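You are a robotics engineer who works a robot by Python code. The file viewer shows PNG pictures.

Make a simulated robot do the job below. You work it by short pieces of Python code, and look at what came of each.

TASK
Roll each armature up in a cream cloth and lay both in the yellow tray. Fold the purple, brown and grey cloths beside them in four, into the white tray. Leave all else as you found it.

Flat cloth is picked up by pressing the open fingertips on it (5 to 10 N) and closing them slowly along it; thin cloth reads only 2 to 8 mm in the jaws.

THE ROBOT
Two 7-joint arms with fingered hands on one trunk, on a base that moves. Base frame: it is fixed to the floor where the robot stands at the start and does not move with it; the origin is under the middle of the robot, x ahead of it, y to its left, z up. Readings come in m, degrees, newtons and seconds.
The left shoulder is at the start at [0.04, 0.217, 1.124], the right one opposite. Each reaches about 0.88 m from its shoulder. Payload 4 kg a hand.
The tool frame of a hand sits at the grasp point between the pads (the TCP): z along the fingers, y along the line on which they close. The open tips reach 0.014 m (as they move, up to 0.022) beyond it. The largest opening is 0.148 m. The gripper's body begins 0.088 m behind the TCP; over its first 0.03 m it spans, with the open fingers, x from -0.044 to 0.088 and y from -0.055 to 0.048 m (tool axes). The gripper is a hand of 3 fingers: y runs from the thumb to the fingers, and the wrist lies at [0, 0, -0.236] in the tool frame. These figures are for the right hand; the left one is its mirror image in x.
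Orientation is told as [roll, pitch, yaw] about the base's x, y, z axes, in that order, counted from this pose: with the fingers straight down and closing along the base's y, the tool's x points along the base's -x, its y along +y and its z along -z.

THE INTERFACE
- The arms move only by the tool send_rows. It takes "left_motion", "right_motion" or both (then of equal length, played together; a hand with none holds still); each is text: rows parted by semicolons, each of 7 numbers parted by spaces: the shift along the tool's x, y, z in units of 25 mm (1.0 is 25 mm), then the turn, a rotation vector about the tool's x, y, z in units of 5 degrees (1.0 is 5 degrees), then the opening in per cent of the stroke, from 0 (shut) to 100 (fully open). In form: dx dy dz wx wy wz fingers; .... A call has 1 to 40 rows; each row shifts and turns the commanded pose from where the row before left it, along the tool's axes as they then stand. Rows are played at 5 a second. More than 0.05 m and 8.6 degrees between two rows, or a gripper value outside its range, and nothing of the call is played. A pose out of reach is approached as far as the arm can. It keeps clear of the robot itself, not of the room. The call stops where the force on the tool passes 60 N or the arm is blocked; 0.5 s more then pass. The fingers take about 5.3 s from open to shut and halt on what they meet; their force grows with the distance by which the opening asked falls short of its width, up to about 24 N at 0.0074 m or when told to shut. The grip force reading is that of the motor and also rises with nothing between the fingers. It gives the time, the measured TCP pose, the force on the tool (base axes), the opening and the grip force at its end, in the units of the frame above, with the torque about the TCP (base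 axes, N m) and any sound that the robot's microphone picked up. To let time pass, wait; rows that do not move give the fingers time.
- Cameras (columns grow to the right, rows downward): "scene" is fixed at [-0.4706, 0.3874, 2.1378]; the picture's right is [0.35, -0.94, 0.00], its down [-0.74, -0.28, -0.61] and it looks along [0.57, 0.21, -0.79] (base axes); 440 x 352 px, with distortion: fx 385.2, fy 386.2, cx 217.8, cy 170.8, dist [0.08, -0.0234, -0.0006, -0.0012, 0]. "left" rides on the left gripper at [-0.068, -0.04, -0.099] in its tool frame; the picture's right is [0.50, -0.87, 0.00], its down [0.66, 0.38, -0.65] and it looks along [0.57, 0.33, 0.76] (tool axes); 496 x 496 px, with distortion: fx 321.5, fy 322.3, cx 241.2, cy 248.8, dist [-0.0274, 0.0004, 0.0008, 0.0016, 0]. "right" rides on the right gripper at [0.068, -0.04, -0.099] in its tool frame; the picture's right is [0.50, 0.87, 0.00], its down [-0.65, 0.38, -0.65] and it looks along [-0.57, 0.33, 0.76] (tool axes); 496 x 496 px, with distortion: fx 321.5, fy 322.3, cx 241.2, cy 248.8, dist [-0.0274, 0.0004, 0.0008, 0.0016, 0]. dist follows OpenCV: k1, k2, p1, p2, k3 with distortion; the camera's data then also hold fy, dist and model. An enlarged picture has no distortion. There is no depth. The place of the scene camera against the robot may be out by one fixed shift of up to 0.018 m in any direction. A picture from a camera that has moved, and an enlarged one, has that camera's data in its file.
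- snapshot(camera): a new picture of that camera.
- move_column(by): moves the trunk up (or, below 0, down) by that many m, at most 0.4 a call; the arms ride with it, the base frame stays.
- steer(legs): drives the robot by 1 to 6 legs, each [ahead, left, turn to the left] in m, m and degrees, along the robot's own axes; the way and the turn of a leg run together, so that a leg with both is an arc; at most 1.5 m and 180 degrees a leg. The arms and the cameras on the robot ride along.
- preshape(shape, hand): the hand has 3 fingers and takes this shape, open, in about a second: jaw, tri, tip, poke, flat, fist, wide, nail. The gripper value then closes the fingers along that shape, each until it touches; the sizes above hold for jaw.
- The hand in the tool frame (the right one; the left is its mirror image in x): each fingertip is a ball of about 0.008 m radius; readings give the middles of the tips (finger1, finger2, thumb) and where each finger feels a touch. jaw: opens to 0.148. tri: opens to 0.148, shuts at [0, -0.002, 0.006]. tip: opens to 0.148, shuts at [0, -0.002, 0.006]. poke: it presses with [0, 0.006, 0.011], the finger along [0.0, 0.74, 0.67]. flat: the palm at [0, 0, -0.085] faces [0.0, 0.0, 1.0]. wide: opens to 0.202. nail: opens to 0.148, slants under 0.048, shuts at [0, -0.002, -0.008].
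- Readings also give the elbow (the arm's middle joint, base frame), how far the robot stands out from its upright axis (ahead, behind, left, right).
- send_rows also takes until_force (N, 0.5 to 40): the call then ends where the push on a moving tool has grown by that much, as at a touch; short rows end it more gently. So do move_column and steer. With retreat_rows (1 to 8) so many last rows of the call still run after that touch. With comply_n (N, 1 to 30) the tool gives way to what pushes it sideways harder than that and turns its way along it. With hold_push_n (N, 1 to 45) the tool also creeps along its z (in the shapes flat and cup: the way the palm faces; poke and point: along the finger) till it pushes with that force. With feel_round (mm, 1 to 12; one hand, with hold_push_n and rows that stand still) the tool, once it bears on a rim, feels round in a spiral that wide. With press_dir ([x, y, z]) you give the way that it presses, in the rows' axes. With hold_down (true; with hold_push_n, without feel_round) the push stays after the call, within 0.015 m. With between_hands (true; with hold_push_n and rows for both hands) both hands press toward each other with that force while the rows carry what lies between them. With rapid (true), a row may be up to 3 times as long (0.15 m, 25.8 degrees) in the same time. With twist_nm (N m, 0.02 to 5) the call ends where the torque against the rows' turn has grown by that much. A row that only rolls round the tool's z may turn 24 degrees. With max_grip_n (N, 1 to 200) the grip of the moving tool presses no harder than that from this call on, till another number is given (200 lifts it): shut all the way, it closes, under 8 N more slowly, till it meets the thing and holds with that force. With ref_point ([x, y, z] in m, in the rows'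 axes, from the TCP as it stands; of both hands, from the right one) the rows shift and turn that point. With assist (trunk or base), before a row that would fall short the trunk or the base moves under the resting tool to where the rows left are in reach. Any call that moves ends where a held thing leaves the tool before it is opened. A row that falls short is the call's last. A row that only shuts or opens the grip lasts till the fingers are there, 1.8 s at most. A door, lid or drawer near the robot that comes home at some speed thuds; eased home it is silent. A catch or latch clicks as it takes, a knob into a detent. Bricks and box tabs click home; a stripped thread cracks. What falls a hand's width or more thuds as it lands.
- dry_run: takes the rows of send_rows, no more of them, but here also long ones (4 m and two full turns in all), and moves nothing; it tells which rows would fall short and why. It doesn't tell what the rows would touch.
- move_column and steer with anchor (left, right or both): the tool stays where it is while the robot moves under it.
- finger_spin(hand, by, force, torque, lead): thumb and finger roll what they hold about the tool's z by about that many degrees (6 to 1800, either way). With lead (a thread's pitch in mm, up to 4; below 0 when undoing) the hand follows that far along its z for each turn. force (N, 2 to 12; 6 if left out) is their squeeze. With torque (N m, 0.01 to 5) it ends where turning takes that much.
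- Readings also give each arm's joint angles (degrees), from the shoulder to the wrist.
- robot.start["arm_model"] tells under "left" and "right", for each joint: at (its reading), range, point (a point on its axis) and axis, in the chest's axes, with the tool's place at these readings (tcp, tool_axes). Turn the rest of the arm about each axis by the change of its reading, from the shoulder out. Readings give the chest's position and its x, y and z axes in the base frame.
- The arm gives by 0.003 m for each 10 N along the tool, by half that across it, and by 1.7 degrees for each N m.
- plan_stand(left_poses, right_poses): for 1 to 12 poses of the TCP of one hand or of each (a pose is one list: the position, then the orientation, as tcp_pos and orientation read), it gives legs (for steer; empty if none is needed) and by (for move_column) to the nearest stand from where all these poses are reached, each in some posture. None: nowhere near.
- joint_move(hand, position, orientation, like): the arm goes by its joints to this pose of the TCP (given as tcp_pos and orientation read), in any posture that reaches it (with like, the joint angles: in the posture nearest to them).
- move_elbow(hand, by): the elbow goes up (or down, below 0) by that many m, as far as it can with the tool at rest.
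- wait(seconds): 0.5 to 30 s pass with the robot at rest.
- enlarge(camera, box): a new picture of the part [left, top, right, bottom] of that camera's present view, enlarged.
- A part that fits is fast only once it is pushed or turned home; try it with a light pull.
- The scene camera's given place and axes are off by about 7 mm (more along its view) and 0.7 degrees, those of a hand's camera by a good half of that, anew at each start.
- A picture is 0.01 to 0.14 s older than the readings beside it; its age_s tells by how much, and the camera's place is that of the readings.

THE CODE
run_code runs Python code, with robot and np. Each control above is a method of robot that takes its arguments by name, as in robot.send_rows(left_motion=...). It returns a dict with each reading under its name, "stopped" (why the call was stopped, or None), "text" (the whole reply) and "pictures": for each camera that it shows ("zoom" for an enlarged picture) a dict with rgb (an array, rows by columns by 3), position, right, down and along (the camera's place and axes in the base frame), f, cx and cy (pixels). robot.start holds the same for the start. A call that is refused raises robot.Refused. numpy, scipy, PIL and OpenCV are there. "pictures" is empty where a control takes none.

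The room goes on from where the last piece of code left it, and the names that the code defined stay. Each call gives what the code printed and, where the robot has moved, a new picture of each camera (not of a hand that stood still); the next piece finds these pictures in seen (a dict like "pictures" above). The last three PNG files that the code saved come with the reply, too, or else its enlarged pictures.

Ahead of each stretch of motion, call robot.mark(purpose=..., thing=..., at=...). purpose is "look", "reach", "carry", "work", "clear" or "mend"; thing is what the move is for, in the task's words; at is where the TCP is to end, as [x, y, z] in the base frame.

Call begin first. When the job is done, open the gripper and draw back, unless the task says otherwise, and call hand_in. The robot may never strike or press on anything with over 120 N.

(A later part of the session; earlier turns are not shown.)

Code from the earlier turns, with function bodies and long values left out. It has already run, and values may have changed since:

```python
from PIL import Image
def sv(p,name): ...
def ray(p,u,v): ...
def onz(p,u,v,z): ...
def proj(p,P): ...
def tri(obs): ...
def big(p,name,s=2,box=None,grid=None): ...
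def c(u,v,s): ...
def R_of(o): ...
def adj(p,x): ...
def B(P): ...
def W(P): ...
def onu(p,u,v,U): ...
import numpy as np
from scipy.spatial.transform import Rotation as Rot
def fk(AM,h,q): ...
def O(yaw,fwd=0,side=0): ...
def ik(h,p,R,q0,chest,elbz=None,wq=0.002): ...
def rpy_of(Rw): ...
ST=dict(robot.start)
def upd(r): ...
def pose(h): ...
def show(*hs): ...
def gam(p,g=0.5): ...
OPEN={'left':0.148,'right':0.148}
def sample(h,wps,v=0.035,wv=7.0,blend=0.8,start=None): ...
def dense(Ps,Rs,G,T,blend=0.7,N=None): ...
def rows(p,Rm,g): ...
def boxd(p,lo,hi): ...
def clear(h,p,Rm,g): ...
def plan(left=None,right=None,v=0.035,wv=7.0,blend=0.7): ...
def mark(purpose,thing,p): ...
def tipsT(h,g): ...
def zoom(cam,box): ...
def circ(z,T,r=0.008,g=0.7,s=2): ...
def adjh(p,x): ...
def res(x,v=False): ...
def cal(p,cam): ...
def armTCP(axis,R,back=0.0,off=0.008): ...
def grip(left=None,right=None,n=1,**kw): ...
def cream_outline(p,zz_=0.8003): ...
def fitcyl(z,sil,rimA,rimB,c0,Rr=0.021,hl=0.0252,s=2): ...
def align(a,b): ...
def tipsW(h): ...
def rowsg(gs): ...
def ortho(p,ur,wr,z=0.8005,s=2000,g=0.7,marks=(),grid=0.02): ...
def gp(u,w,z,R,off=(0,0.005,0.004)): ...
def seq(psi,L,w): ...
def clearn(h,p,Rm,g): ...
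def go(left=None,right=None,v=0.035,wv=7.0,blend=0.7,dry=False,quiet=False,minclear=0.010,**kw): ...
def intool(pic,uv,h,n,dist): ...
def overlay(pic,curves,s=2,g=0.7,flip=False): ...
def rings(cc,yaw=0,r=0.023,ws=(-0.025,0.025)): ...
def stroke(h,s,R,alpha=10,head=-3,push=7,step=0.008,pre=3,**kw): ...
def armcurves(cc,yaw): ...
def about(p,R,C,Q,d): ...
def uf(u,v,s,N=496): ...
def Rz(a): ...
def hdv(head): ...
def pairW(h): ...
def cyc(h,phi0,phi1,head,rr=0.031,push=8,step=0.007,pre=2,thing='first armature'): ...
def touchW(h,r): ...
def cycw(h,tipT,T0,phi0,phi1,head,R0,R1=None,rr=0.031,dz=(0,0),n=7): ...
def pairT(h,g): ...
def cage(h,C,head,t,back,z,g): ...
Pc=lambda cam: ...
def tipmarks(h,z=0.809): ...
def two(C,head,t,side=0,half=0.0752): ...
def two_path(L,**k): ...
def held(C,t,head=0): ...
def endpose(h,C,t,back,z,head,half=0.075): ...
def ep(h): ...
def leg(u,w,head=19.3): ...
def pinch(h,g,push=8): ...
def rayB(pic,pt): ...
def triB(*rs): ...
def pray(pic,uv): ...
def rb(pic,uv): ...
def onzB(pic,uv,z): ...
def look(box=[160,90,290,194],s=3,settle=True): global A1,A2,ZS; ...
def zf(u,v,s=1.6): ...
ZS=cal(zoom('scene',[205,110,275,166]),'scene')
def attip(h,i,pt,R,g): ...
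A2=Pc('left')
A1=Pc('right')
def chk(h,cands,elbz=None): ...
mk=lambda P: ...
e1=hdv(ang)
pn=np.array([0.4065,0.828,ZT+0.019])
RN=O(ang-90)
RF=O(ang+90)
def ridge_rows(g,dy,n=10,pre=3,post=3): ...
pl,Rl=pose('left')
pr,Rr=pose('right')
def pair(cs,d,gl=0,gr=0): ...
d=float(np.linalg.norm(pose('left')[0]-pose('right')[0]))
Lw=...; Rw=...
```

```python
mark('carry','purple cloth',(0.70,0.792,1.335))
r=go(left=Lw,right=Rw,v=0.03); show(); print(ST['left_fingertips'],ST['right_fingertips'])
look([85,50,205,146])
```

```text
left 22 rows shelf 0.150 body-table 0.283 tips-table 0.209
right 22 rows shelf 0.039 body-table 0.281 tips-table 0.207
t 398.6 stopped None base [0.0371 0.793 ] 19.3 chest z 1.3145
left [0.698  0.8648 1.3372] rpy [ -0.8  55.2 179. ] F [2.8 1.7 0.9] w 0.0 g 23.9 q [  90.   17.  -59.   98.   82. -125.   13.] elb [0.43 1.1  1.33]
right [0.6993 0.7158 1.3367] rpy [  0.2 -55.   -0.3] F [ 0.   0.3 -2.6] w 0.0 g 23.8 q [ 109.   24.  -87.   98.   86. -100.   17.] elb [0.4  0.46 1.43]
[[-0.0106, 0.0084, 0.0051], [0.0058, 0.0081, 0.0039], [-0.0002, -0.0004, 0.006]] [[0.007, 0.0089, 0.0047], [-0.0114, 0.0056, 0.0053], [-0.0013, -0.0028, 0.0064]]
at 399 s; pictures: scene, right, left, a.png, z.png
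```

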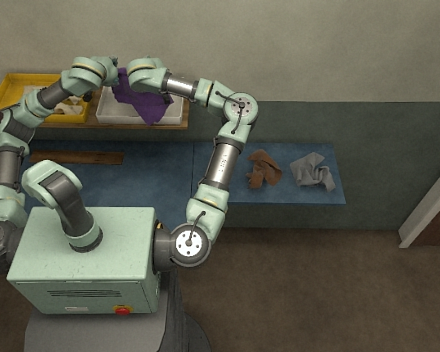

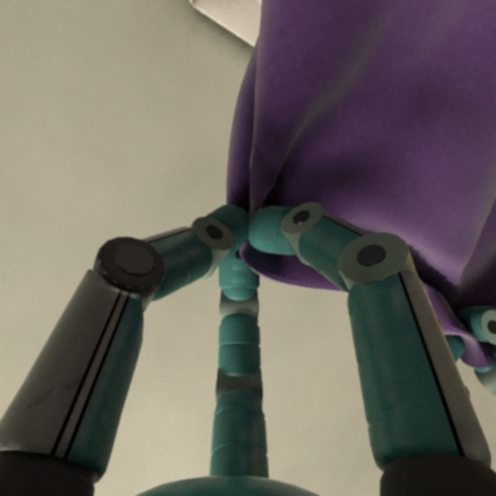

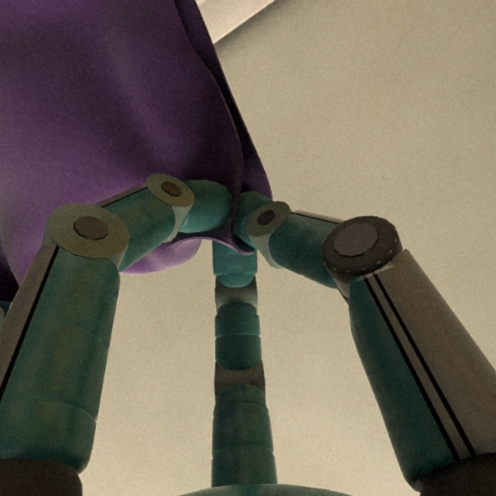

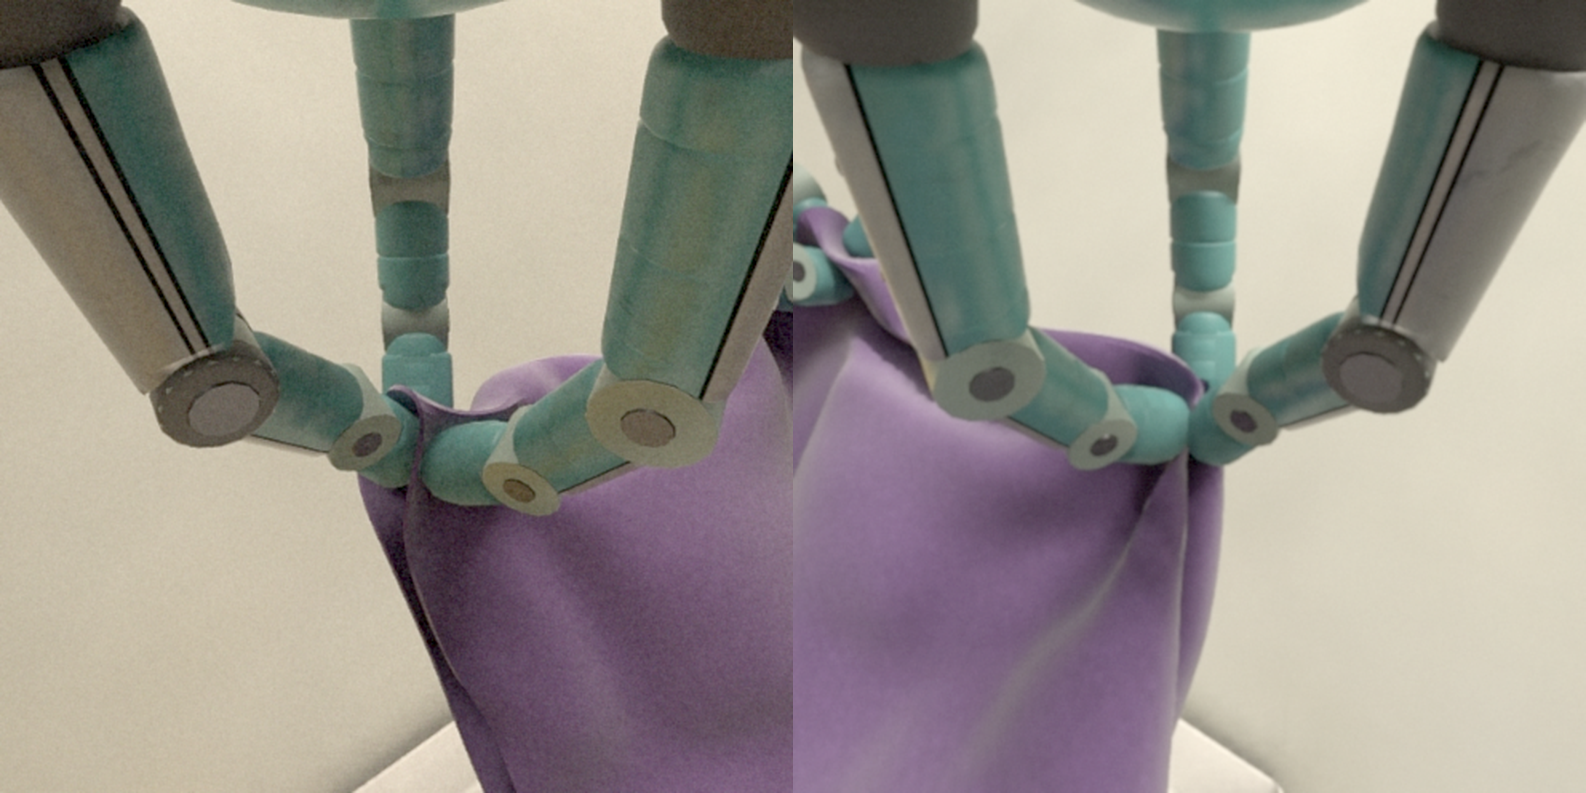

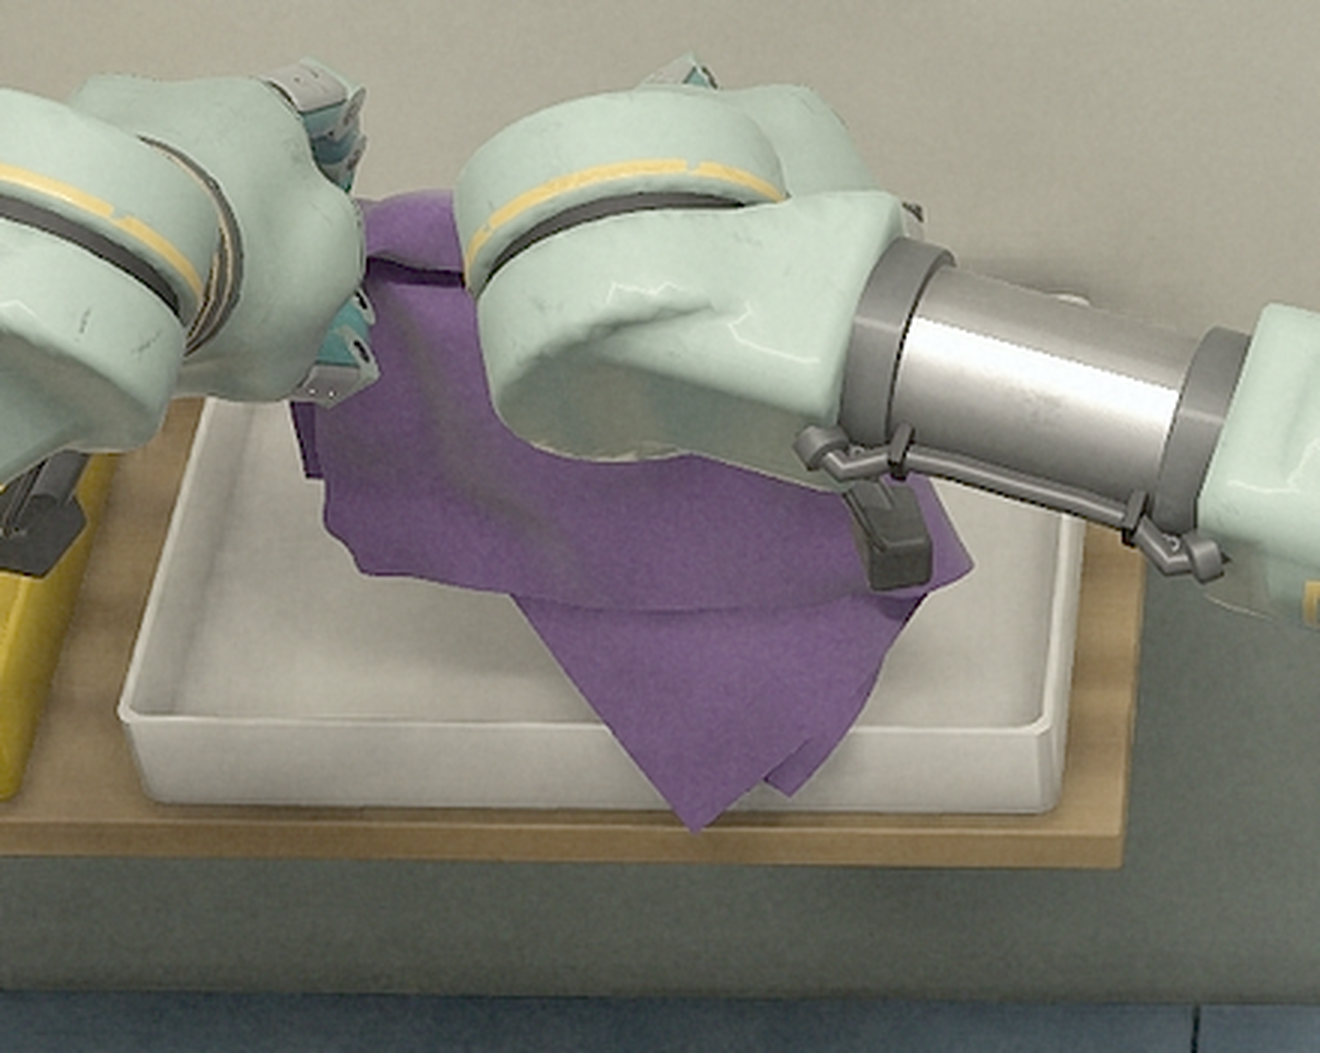

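```python
def pair2(cs,d,gl=0,gr=0):
    L=[];R=[]
    for u,w,z,th,f,pit in cs:
        x=np.array([u,w,z]); a=Rz(th+90)@Rot.from_euler('x',-pit,degrees=True).as_matrix()@np.array([0,d/2,0])
        L.append((x+a,Rz(th+90)@O(-180,f,-pit),gl)); R.append((x-a,Rz(th+90)@O(0,f,-pit),gr))
    return L,R
Lw,Rw=pair2([(0.57,0.792,1.345,-85,42,5),(0.50,0.78,1.29,-62,22,28),(0.47,0.765,1.22,-42,6,52),(0.465,0.76,1.17,-33,0,72)],0.148)
D=go(left=Lw,right=Rw,dry=True,v=0.03)
chk('left',[x[:2] for x in Lw]); chk('right',[x[:2] for x in Rw])
```

```text
left 19 rows shelf 0.152 body-table 0.275 tips-table 0.283
right 19 rows shelf 0.151 body-table 0.421 tips-table 0.427
left hand would fall short: row 14, 15, 16, 17, 18, 19 (row 14: joint 4 at its end (1 is at the shoulder); short by 0.026 m and 7.0 degrees; the last pose is in reach with the trunk moved by -0.35 m; with assist the robot looks for a place from which the rows are in reach)
right hand would fall short: row 15, 16, 17, 18, 19 (row 15: the arm would meet the other arm; short by 0.004 m and 2.0 degrees; another posture of the arm reaches the last pose; with assist the robot looks for a place from which the rows are in reach)
left fingertips at the last pose, as now bent (base frame): [[0.171, 0.86
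left [0.564 0.865 1.339] q [ 111.   25.  -77.  114.  118. -125.   46.] err 0.000 elb [0.39 1.14 1.44]
left [0.469 0.838 1.255] q [ 106.   29.  -78.  133.  115. -111.   84.] err 0.000 elb [0.39 1.16 1.41]
left [0.436 0.795 1.162] q [ 118.   19. -122.  144.   53.  -74.  129.] err 0.029 elb [0.39 1.1  1.47]
left [0.446 0.772 1.1  ] q [  96.    6. -141.  144.   30. -124.  172.] err 0.011 elb [0.44 1.03 1.33]
right [0.576 0.719 1.351] q [ 123.   25.  -92.  110.  114. -107.   22.] err 0.000 elb [0.37 0.45 1.5 ]
right [0.531 0.722 1.325] q [ 127.   17.  -96.  108.  132. -119.    4.] err 0.000 elb [0.37 0.49 1.53]
right [0.504 0.735 1.278] q [ 130.    3. -108.  117.  131. -126.    9.] err 0.000 elb [0.37 0.59 1.54]
right [0.484 0.748 1.24 ] q [ 132.  -17. -122.  123.  128. -127.   27.] err 0.000 elb [0.34 0.7  1.53]
at 399 s; pictures: scene
```

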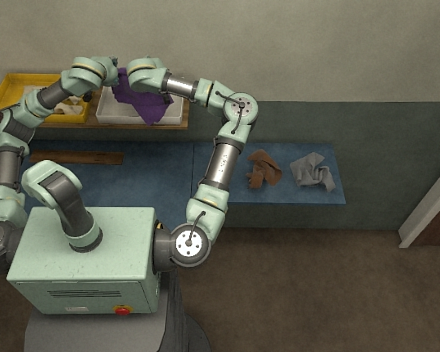

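```python
Lw,Rw=pair2([(0.66,0.78,1.39,-78,42,18),(0.64,0.76,1.385,-58,18,45),(0.63,0.74,1.37,-42,0,72)],0.148)
D=go(left=Lw,right=Rw,dry=True,v=0.03)
chk('left',[x[:2] for x in Lw]); chk('right',[x[:2] for x in Rw])
```

```text
left 15 rows shelf 0.134 body-table 0.475 tips-table 0.483
right 15 rows shelf 0.151 body-table 0.520 tips-table 0.520
every row is in reach
left fingertips at the last pose, as now bent (base frame): [[0.331, 0.902, 1.306], [0.337, 0.918, 1.307], [0.334, 0.913, 1.298]]
right fingertips at the last pose, as now bent (base frame): [[0.369, 0.891, 1.43], [0.377, 0.907, 1.433], [0.376, 0.896, 1.441]]
left [0.645 0.849 1.367] q [ 101.   19.  -63.   96.  105. -126.   40.] err 0.000 elb [0.42 1.1  1.39]
left [0.612 0.804 1.333] q [  89.   22.  -54.  106.  100. -111.   60.] err 0.000 elb [0.42 1.12 1.33]
left [0.613 0.755 1.3  ] q [ 65.  19. -44. 118.  65. -87.  58.] err 0.000 elb [0.4  1.11 1.19]
right [0.675 0.711 1.413] q [ 118.   17.  -84.   82.  109. -114.  -10.] err 0.000 elb [0.39 0.49 1.49]
right [0.668 0.716 1.437] q [ 123.    4.  -91.   65.  120. -134.  -28.] err 0.000 elb [0.39 0.58 1.51]
right [0.647 0.725 1.44 ] q [ 128.   -2. -108.   78.  119. -142.  -19.] err 0.000 elb [0.37 0.62 1.53]
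at 399 s; pictures: scene
```

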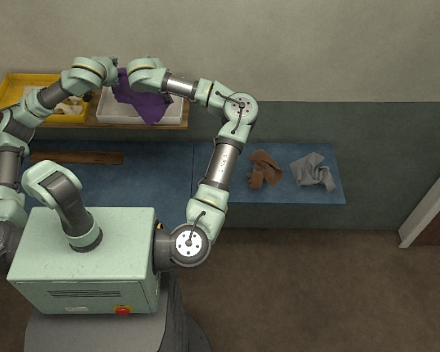

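```python
mark('mend','purple cloth',Lw[-1][0])
r=go(left=Lw,right=Rw,v=0.03); show(); print(ST['left_fingertips'],ST['right_fingertips'])
look([100,30,240,142])
```

```text
left 15 rows shelf 0.134 body-table 0.475 tips-table 0.483
right 15 rows shelf 0.151 body-table 0.520 tips-table 0.520
t 403.5 stopped None base [0.0371 0.793 ] 19.3 chest z 1.3158
left [0.613  0.7548 1.3001] rpy [  72.2   -0.1 -132. ] F [2.3 1.7 2.6] w 0.0 g 24.1 q [ 62.  16. -40. 119.  65. -92.  57.] elb [0.4  1.09 1.17]
right [0.6462 0.7258 1.4399] rpy [-72.   0.  48.] F [ 2.6  1.  -3.8] w 0.0 g 23.7 q [ 130.   -2. -110.   80.  120. -140.  -19.] elb [0.36 0.62 1.54]
[[-0.0112, 0.0074, 0.0048], [0.0072, 0.0058, 0.0039], [-0.0002, -0.0004, 0.006]] [[0.007, 0.0089, 0.0047], [-0.0108, 0.0069, 0.005], [-0.0013, -0.0028, 0.0064]]
at 404 s; pictures: scene, right, left, a.png, z.png
```

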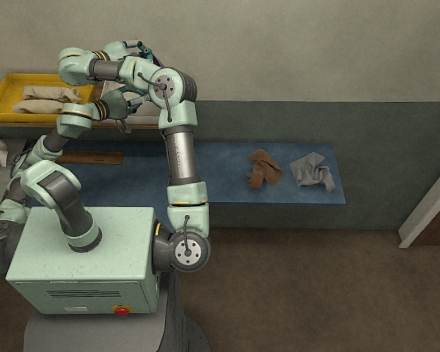

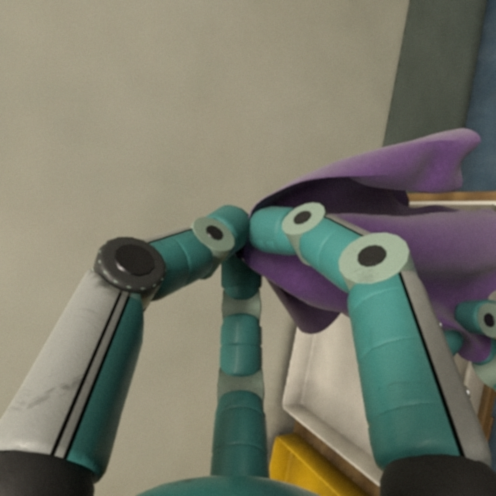

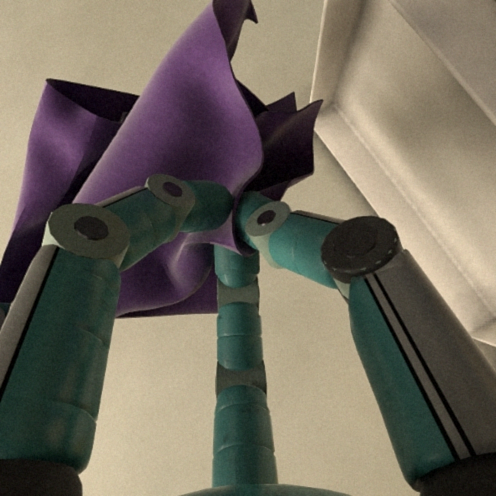

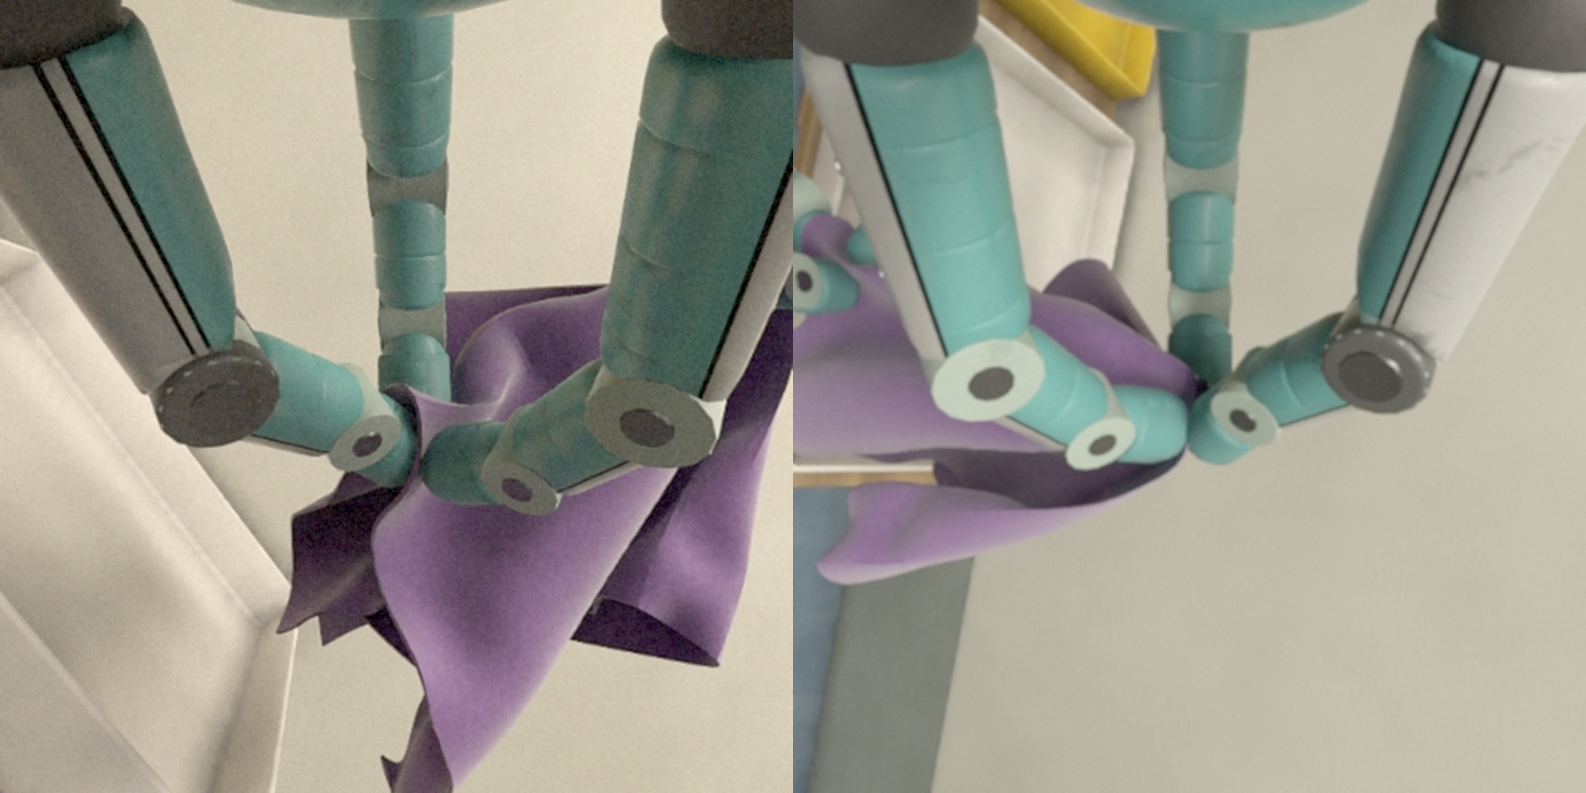

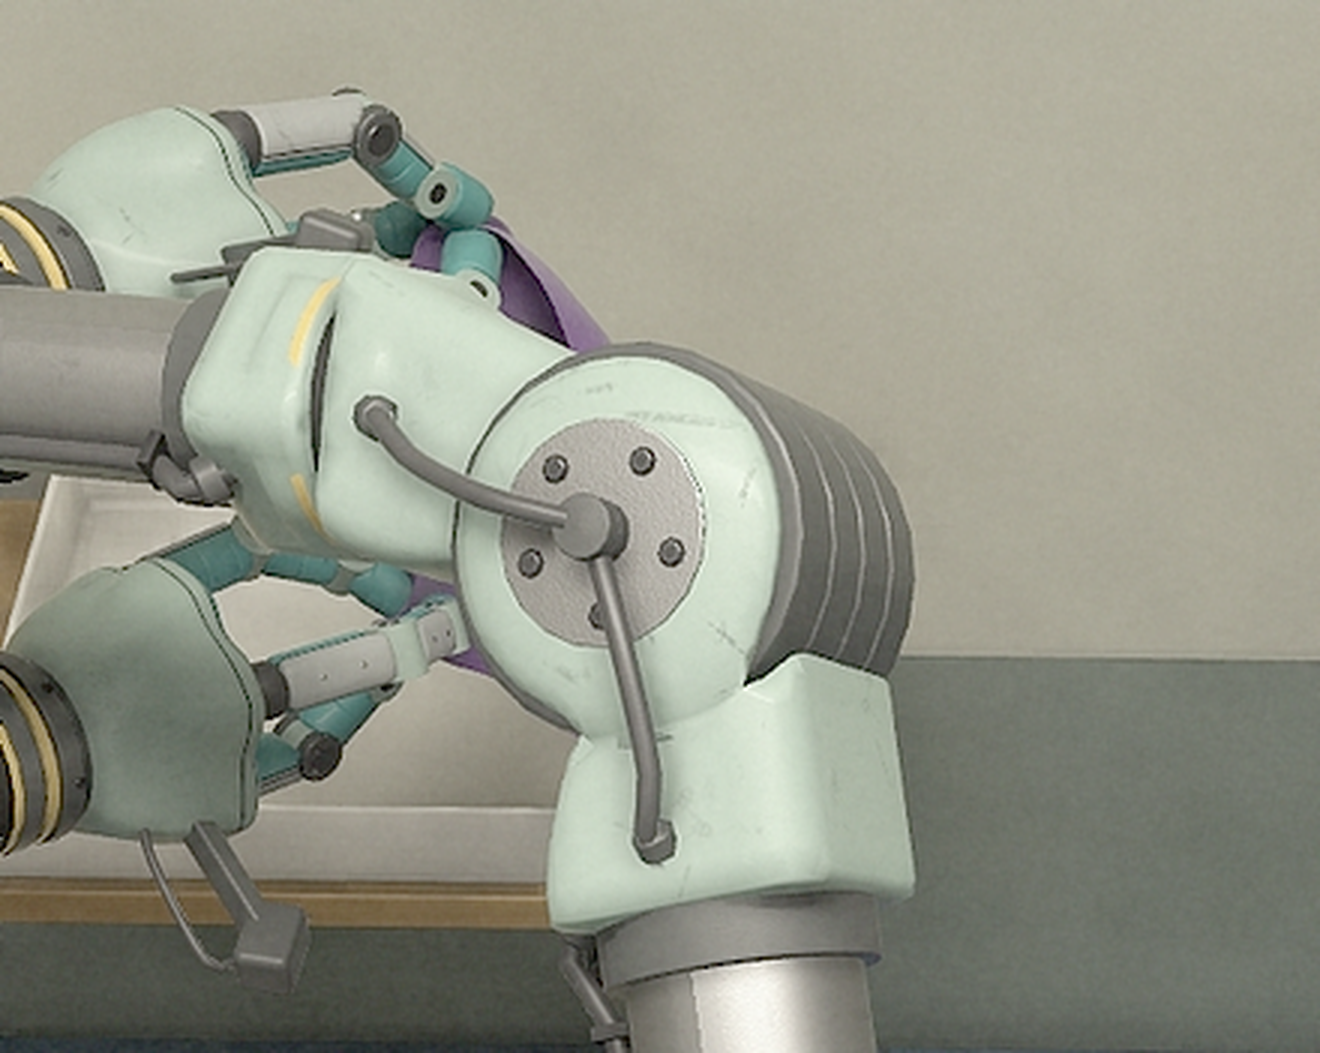

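```python
Lw,Rw=pair2([(0.57,0.76,1.345,-38,0,38),(0.515,0.78,1.27,-25,0,0)],0.146)
def aim(z,tdir):
    """tool rotation with z along z and the thumb (-y) toward tdir"""
    z=np.array(z,float); z/=np.linalg.norm(z); y=-np.array(tdir,float); y-=z*(y@z); y/=np.linalg.norm(y)
    return np.stack([np.cross(y,z),y,z],1)
Lw+=[(None,None,0,4),((0.49,0.82,1.27),O(-85,-5,-12),0),((0.53,0.82,1.28),O(-55,-10,-25),0)]
Rw+=[(None,None,0.035,4),((0.57,0.66,1.29),O(40,8,20),0.04),((0.46,0.62,1.18),O(20,25,55),0.04)]
D=go(left=Lw,right=Rw,dry=True,v=0.03)
```

```text
left 29 rows shelf 0.134 body-table 0.475 tips-table 0.455
right 29 rows shelf 0.156 body-table 0.352 tips-table 0.350
every row is in reach
left fingertips at the last pose, as now bent (base frame): [[0.242, 0.945, 1.276], [0.227, 0.956, 1.272], [0.228, 0.945, 1.275]]
right fingertips at the last pose, as now bent (base frame): [[0.22, 0.745, 1.18], [0.236, 0.746, 1.188], [0.232, 0.74, 1.175]]
at 404 s; pictures: scene
```

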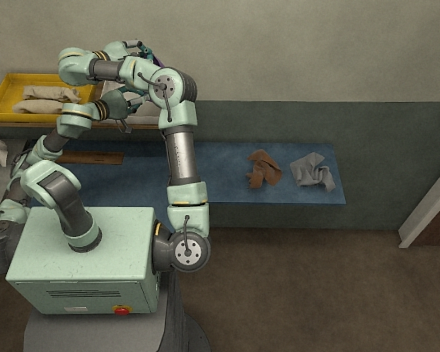

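```python
mark('mend','purple cloth',(0.53,0.82,1.28))
r=go(left=Lw,right=Rw,v=0.03); show(); print(ST['left_fingertips'],ST['right_fingertips'])
```

```text
left 29 rows shelf 0.134 body-table 0.475 tips-table 0.455
right 29 rows shelf 0.156 body-table 0.352 tips-table 0.350
t 410.9 stopped None base [0.0371 0.793 ] 19.3 chest z 1.3137
left [0.5299 0.8198 1.2801] rpy [-22.7 -15.  -54.2] F [-1.1 -1.   1.5] w 0.0 g 24.0 q [ 106.   24.  -83.   82.  158. -107.  129.] elb [0.4  1.13 1.41]
right [0.4608 0.62   1.18  ] rpy [ 52.8 -30.6  -8.6] F [-0.3 -0.5 -1.2] w 0.041 g 0.0 q [ 65.  77. -64. 136. 101. -43. -29.] elb [0.18 0.23 1.28]
[[-0.0105, 0.0056, 0.0055], [0.0072, 0.0078, 0.0038], [-0.0002, -0.0004, 0.006]] [[0.0237, 0.0143, 0.006], [-0.0239, 0.0142, 0.0064], [0.0004, -0.0279, 0.0048]]
at 411 s; pictures: scene, right, left
```

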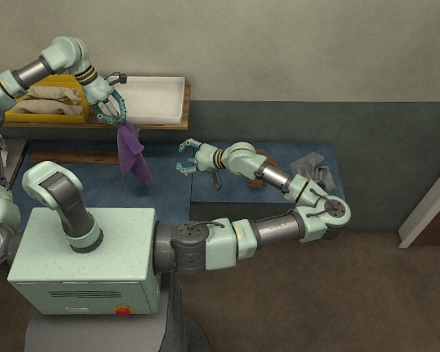

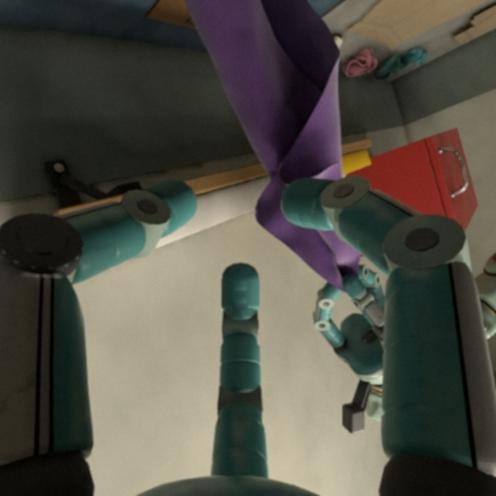

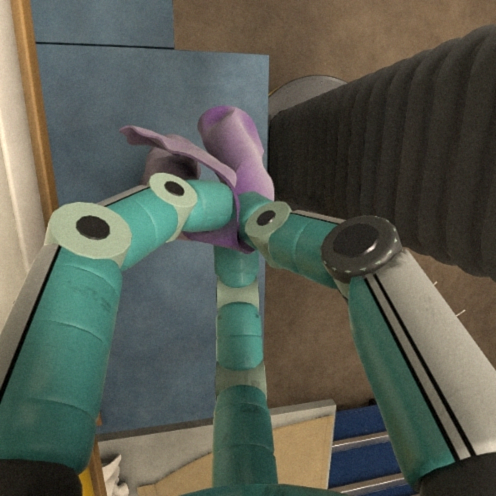

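```python
look([80,95,210,199])
```

```text
at 413 s; pictures: a.png, z.png
```

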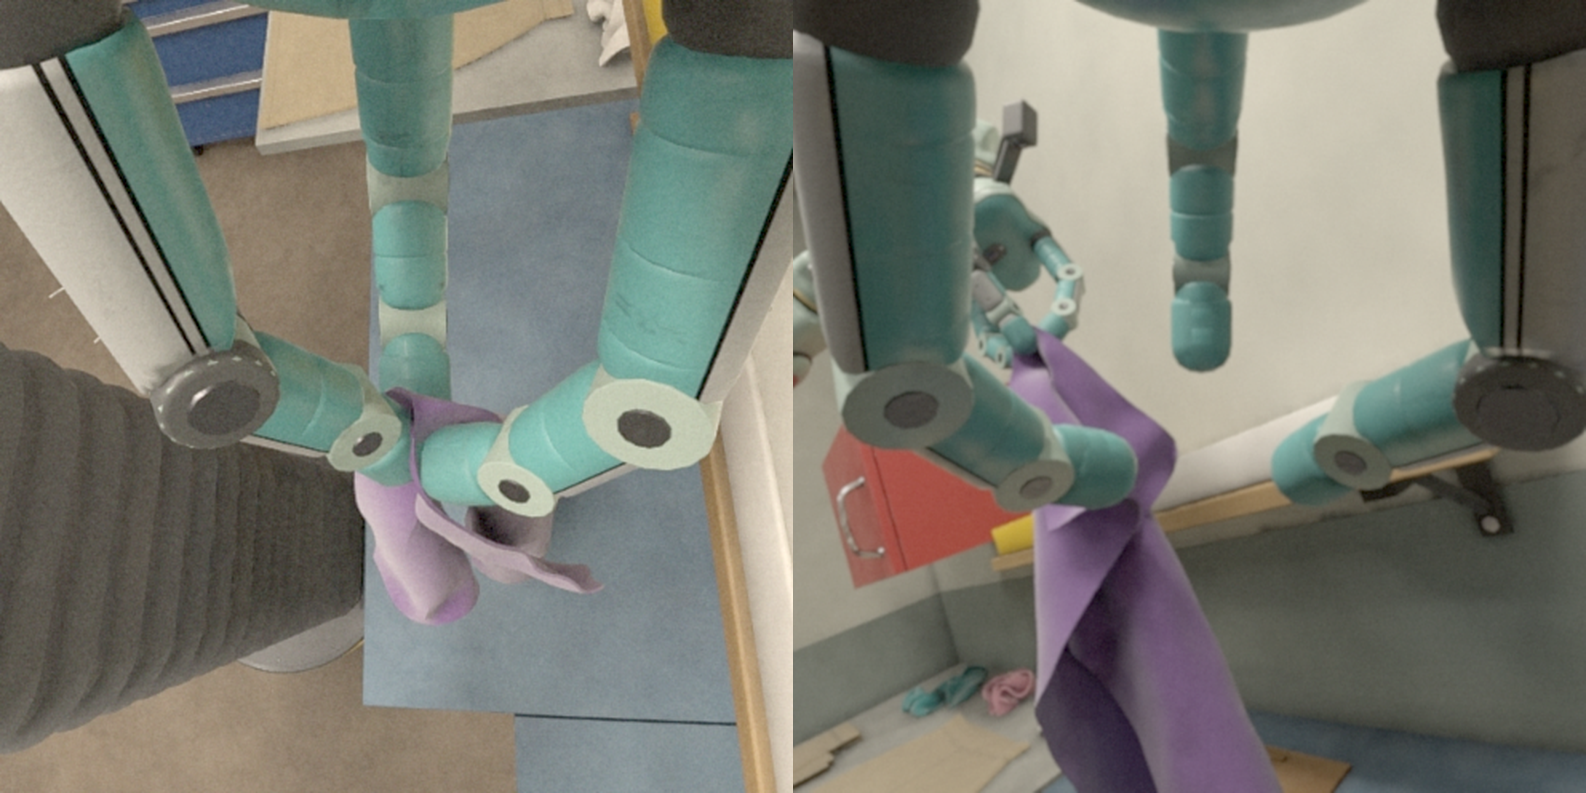

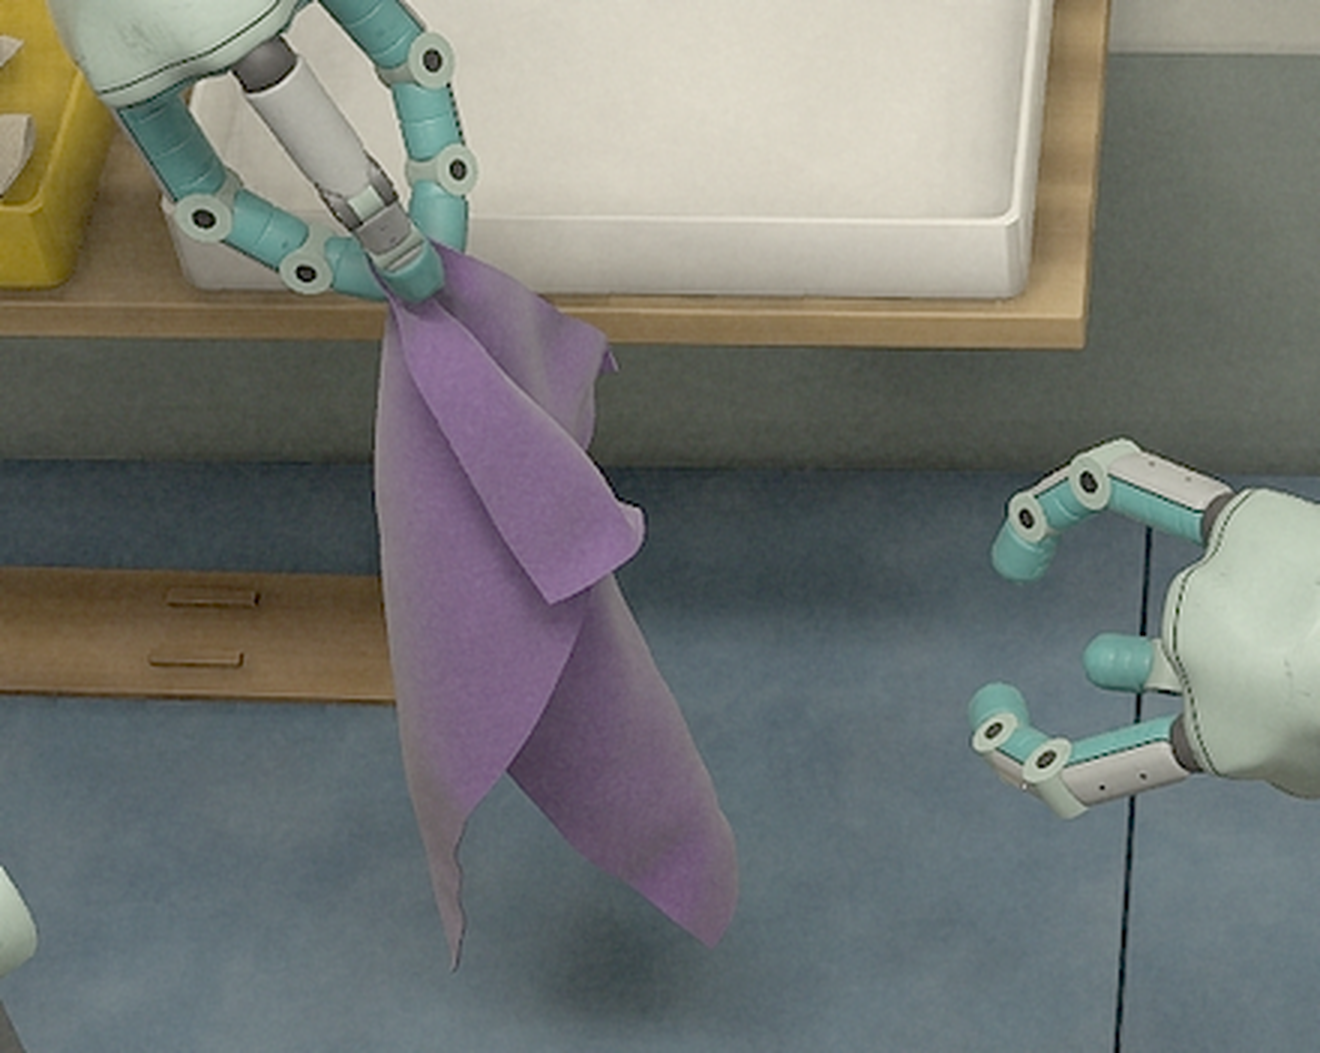

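```python
ZL=cal(zoom('left',[110,90,290,270]),'left'); ZR=cal(zoom('right',[150,0,400,250]),'right')
Image.fromarray(np.hstack([overlay(ZL,[],1.6,0.6,True),overlay(ZR,[],1.6,0.5,True)])).save('a.png')
g=pose('left')[0]
for name,uv,dist in (('Ca',(553,602),0.145),('Cb',(612,360),0.145),('B1',(455,970),0.36),('B2',(713,945),0.36)):
    o,d=rb(ZS,c(*uv,3)); 
    for t in np.arange(1.0,1.7,0.001):
        x=o+d*t
        if abs(np.linalg.norm(x-g)-dist)<0.0004: print(name,x,(496-proj(A2,W(x[None]))[0]).round()*1.6,(496-proj(A1,W(x[None]))[0]).round()*1.6+[793,0])
```

```text
Ca [0.4005 0.7551 1.2703] [-59.2 689.6] [780.2 320. ]
Ca [0.5096 0.7913 1.1396] [420.8 548.8] [1085.8  556.8]
Ca [0.5102 0.7916 1.1389] [422.4 548.8] [1087.4  558.4]
Cb [0.4314 0.7319 1.3391] [-438.4 1024. ] [839.4 136. ]
B1 [0.5095 0.8629 0.9234] [460.8 464. ] [1145.   910.4]
B2 [0.5217 0.7673 0.9243] [478.4 574.4] [1271.4  960. ]
at 415 s; pictures: a.png
```

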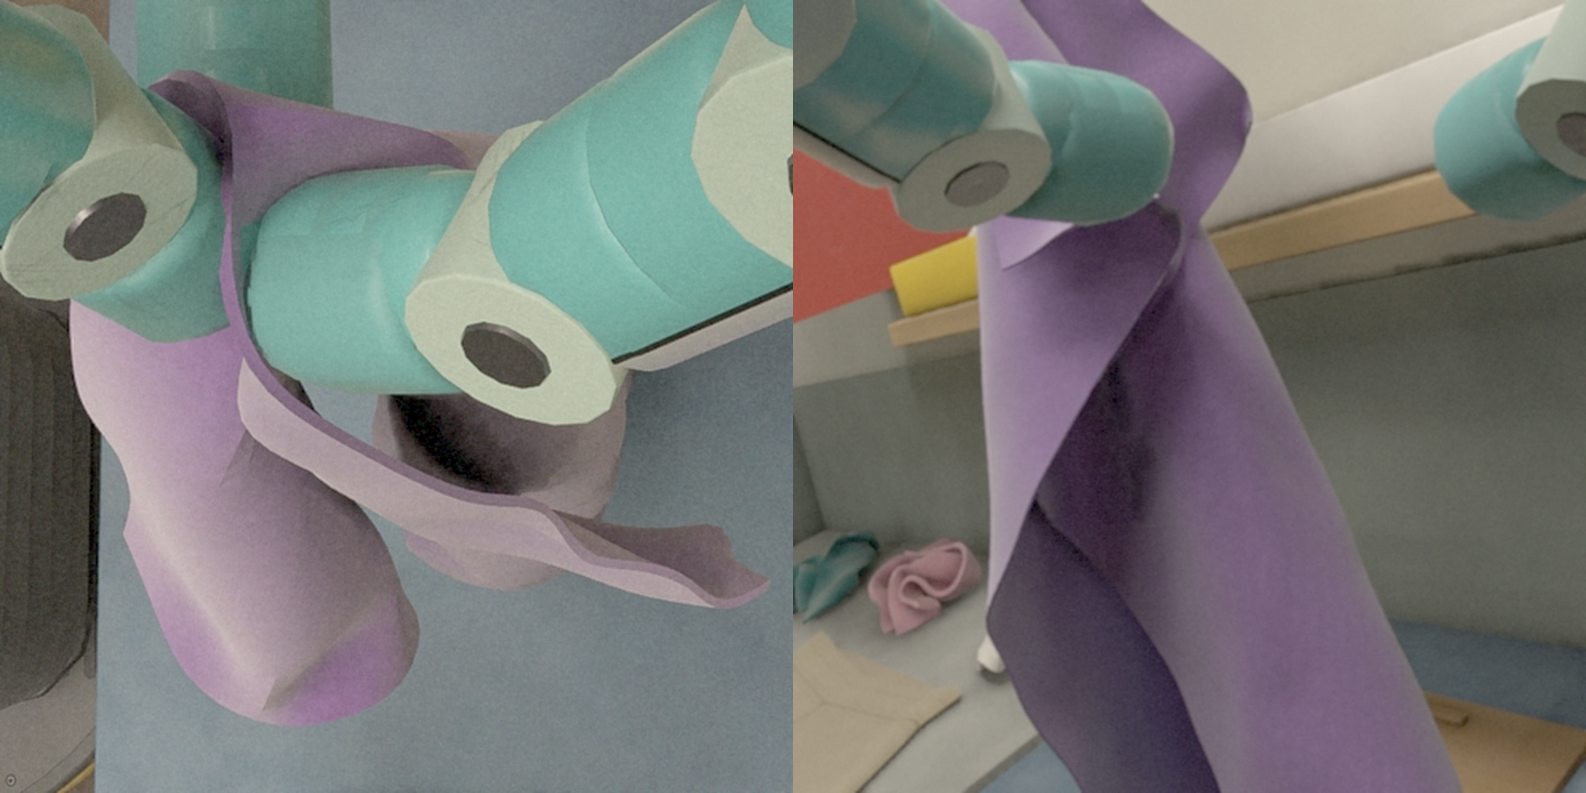

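```python
ZS2=cal(zoom('scene',[115,112,165,152]),'scene')
Image.fromarray(overlay(ZS2,[],2.6,0.55)).save('z.png')
print('Ca',triB(rb(ZS,c(553,602,3)),rb(ZR,zf(1005,267))))
for a in [(765,580),(722,527),(715,605),(545,510)]:
    for b in [(617,370),(607,345),(590,322)]:
        print(a,b,triB(rb(ZL,uf(*a,1.6)),rb(ZS,c(*b,3))))
print(triB(rb(ZL,uf(765,580,1.6)),rb(ZR,zf(1250,115))),triB(rb(ZL,uf(715,605,1.6)),rb(ZR,zf(1240,90))))
```

```text
Ca (array([0.4928, 0.7858, 1.1596]), [0.0001, 0.0001])
(765, 580) (617, 370) (array([0.5921, 0.7795, 1.163 ]), [0.0023, 0.0023])
(765, 580) (607, 345) (array([0.5897, 0.7804, 1.1777]), [0.0023, 0.0023])
(765, 580) (590, 322) (array([0.5868, 0.7823, 1.1923]), [0.0011, 0.0011])
(722, 527) (617, 370) (array([0.5878, 0.7829, 1.1659]), [0.0067, 0.0067])
(722, 527) (607, 345) (array([0.5857, 0.7835, 1.1804]), [0.0064, 0.0064])
(722, 527) (590, 322) (array([0.5832, 0.7853, 1.1945]), [0.0049, 0.0049])
(715, 605) (617, 370) (array([0.5834, 0.7768, 1.1724]), [0.0021, 0.0021])
(715, 605) (607, 345) (array([0.5815, 0.7778, 1.1864]), [0.0021, 0.0021])
(715, 605) (590, 322) (array([0.5793, 0.7799, 1.2002]), [0.0009, 0.0009])
(545, 510) (617, 370) (array([0.5627, 0.7808, 1.1916]), [0.0116, 0.0116])
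(545, 510) (607, 345) (array([0.5622, 0.7816, 1.2041]), [0.011, 0.011])
(545, 510) (590, 322) (array([0.5614, 0.7834, 1.2162]), [0.0093, 0.0093])
(array([0.5886, 0.7827, 1.1768]), [0.0004, 0.0004]) (array([0.5821, 0.7786, 1.1851]), [0.0015, 0.0015])
at 416 s; pictures: z.png
```

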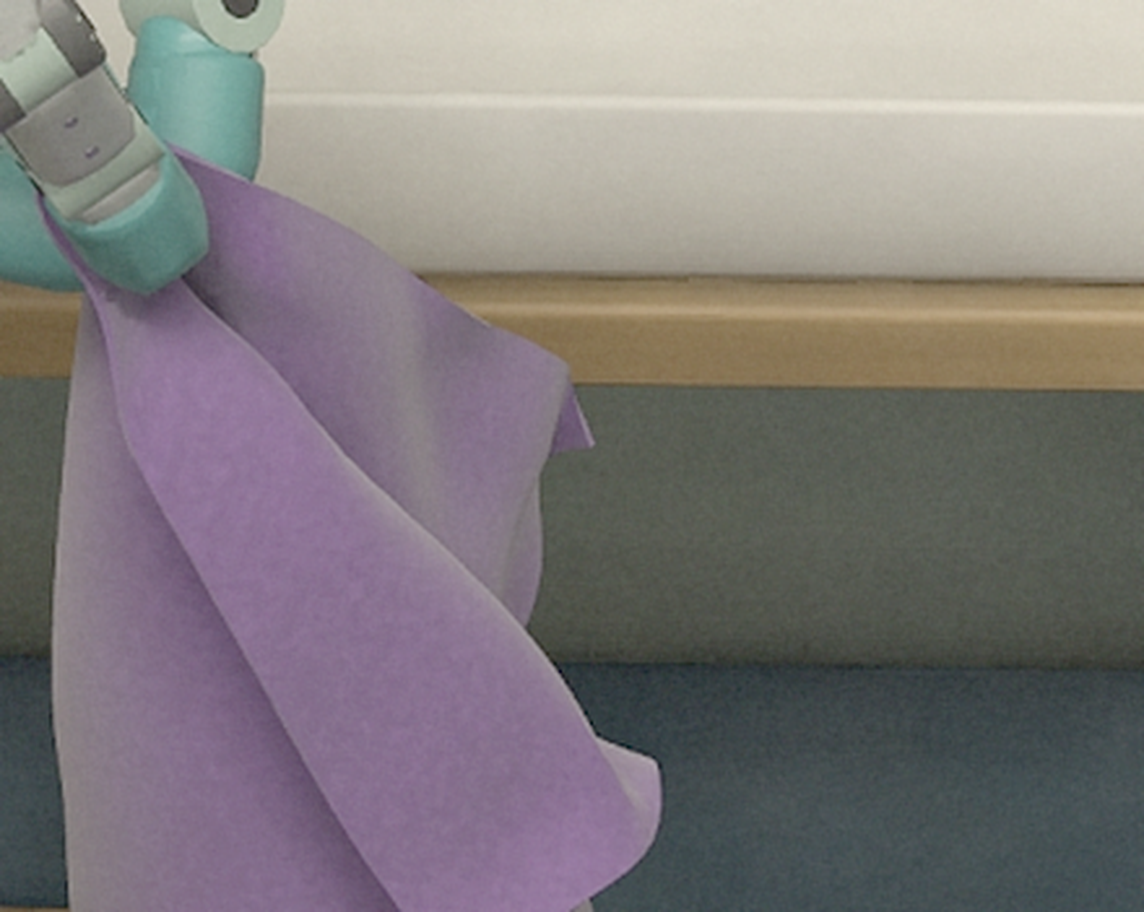

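```python
pL=np.array([0.50,0.83,1.28]); RL=Rz(-45)@O(-55,-10,-25)
cb=pL+Rz(-45)@np.array([0.057,-0.042,-0.115]); print(cb)
RR=Rz(15)@O(-90,0,75)
pr=cb+RR@np.array([0,0,-0.06])
Lw=[(pL,RL,0)]; Rw=[(pr,RR,0.05)]
D=go(left=Lw,right=Rw,dry=True,v=0.03,wv=8)
chk('left',[x[:2] for x in Lw]); chk('right',[x[:2] for x in Rw])
```

```text
[0.5106 0.76   1.165 ]
left 17 rows shelf 0.164 body-table 0.528 tips-table 0.464
right 17 rows shelf 0.041 body-table 0.352 tips-table 0.344
every row is in reach
left fingertips at the last pose, as now bent (base frame): [[0.202, 0.938, 1.276], [0.202, 0.955, 1.272], [0.194, 0.947, 1.275]]
right fingertips at the last pose, as now bent (base frame): [[0.267, 0.855, 1.202], [0.274, 0.845, 1.156], [0.237, 0.826, 1.179]]
left [0.5  0.83 1.28] q [ 101.   20.  -79.   82.  164. -125.  102.] err 0.029 elb [0.42 1.1  1.39]
right [0.526 0.704 1.181] q [ 62.  41. -55.  85. 164. -89.  44.] err 0.000 elb [0.34 0.35 1.19]
at 416 s; pictures: scene
```

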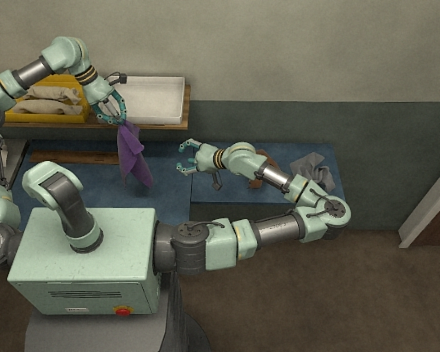

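```python
RR=Rz(6)@O(-90,0,72); pr=cb+RR@np.array([0,0,-0.06])
RL=Rz(-45)@O(-55,-6,-22)
Lw=[(pL,RL,0)]; Rw=[(pr,RR,0.05)]
mark('reach','purple cloth',pr)
r=go(left=Lw,right=Rw,v=0.03,wv=8); show()
```

```text
left 17 rows shelf 0.165 body-table 0.528 tips-table 0.464
right 17 rows shelf 0.068 body-table 0.352 tips-table 0.346
t 419.4 stopped None base [0.0372 0.793 ] 19.3 chest z 1.3137
left [0.5159 0.8254 1.2759] rpy [-18.8 -16.  -78.1] F [-1.3 -0.8  1.6] w 0.0 g 23.4 q [ 100.   20.  -71.   79.  164. -128.  123.] elb [0.42 1.11 1.38]
right [0.5058 0.6865 1.1823] rpy [ 37.9  56.7 -43.4] F [-1.  -0.3 -0.2] w 0.0483 g 0.1 q [ 76.  56. -75. 104. 153. -64.  23.] elb [0.3  0.29 1.27]
at 419 s; pictures: scene, right, left
```

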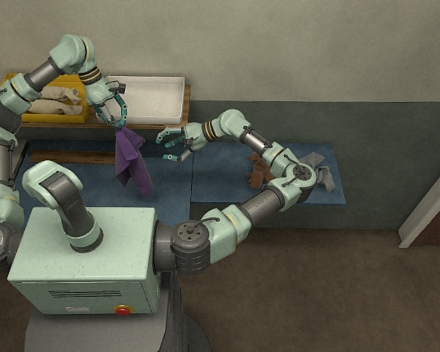

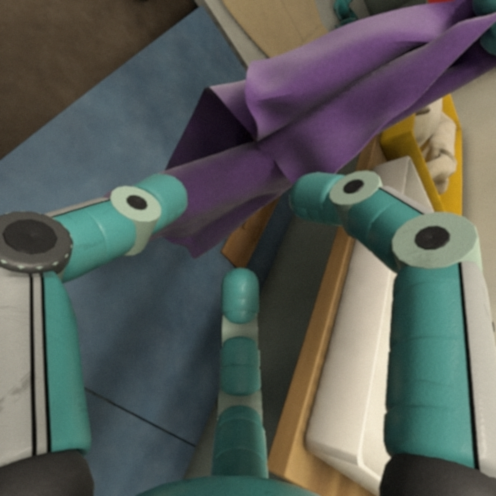

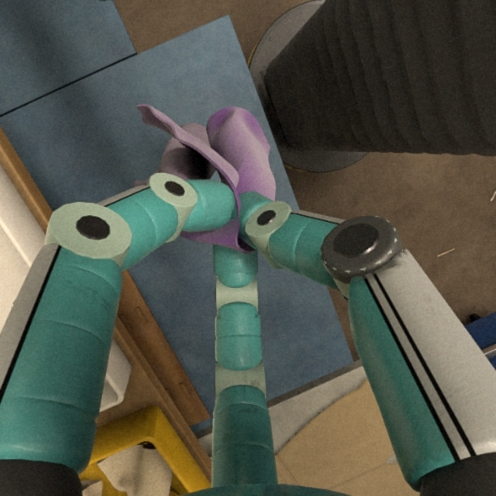

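```python
look([95,95,195,175])
```

```text
at 421 s; pictures: a.png, z.png
```

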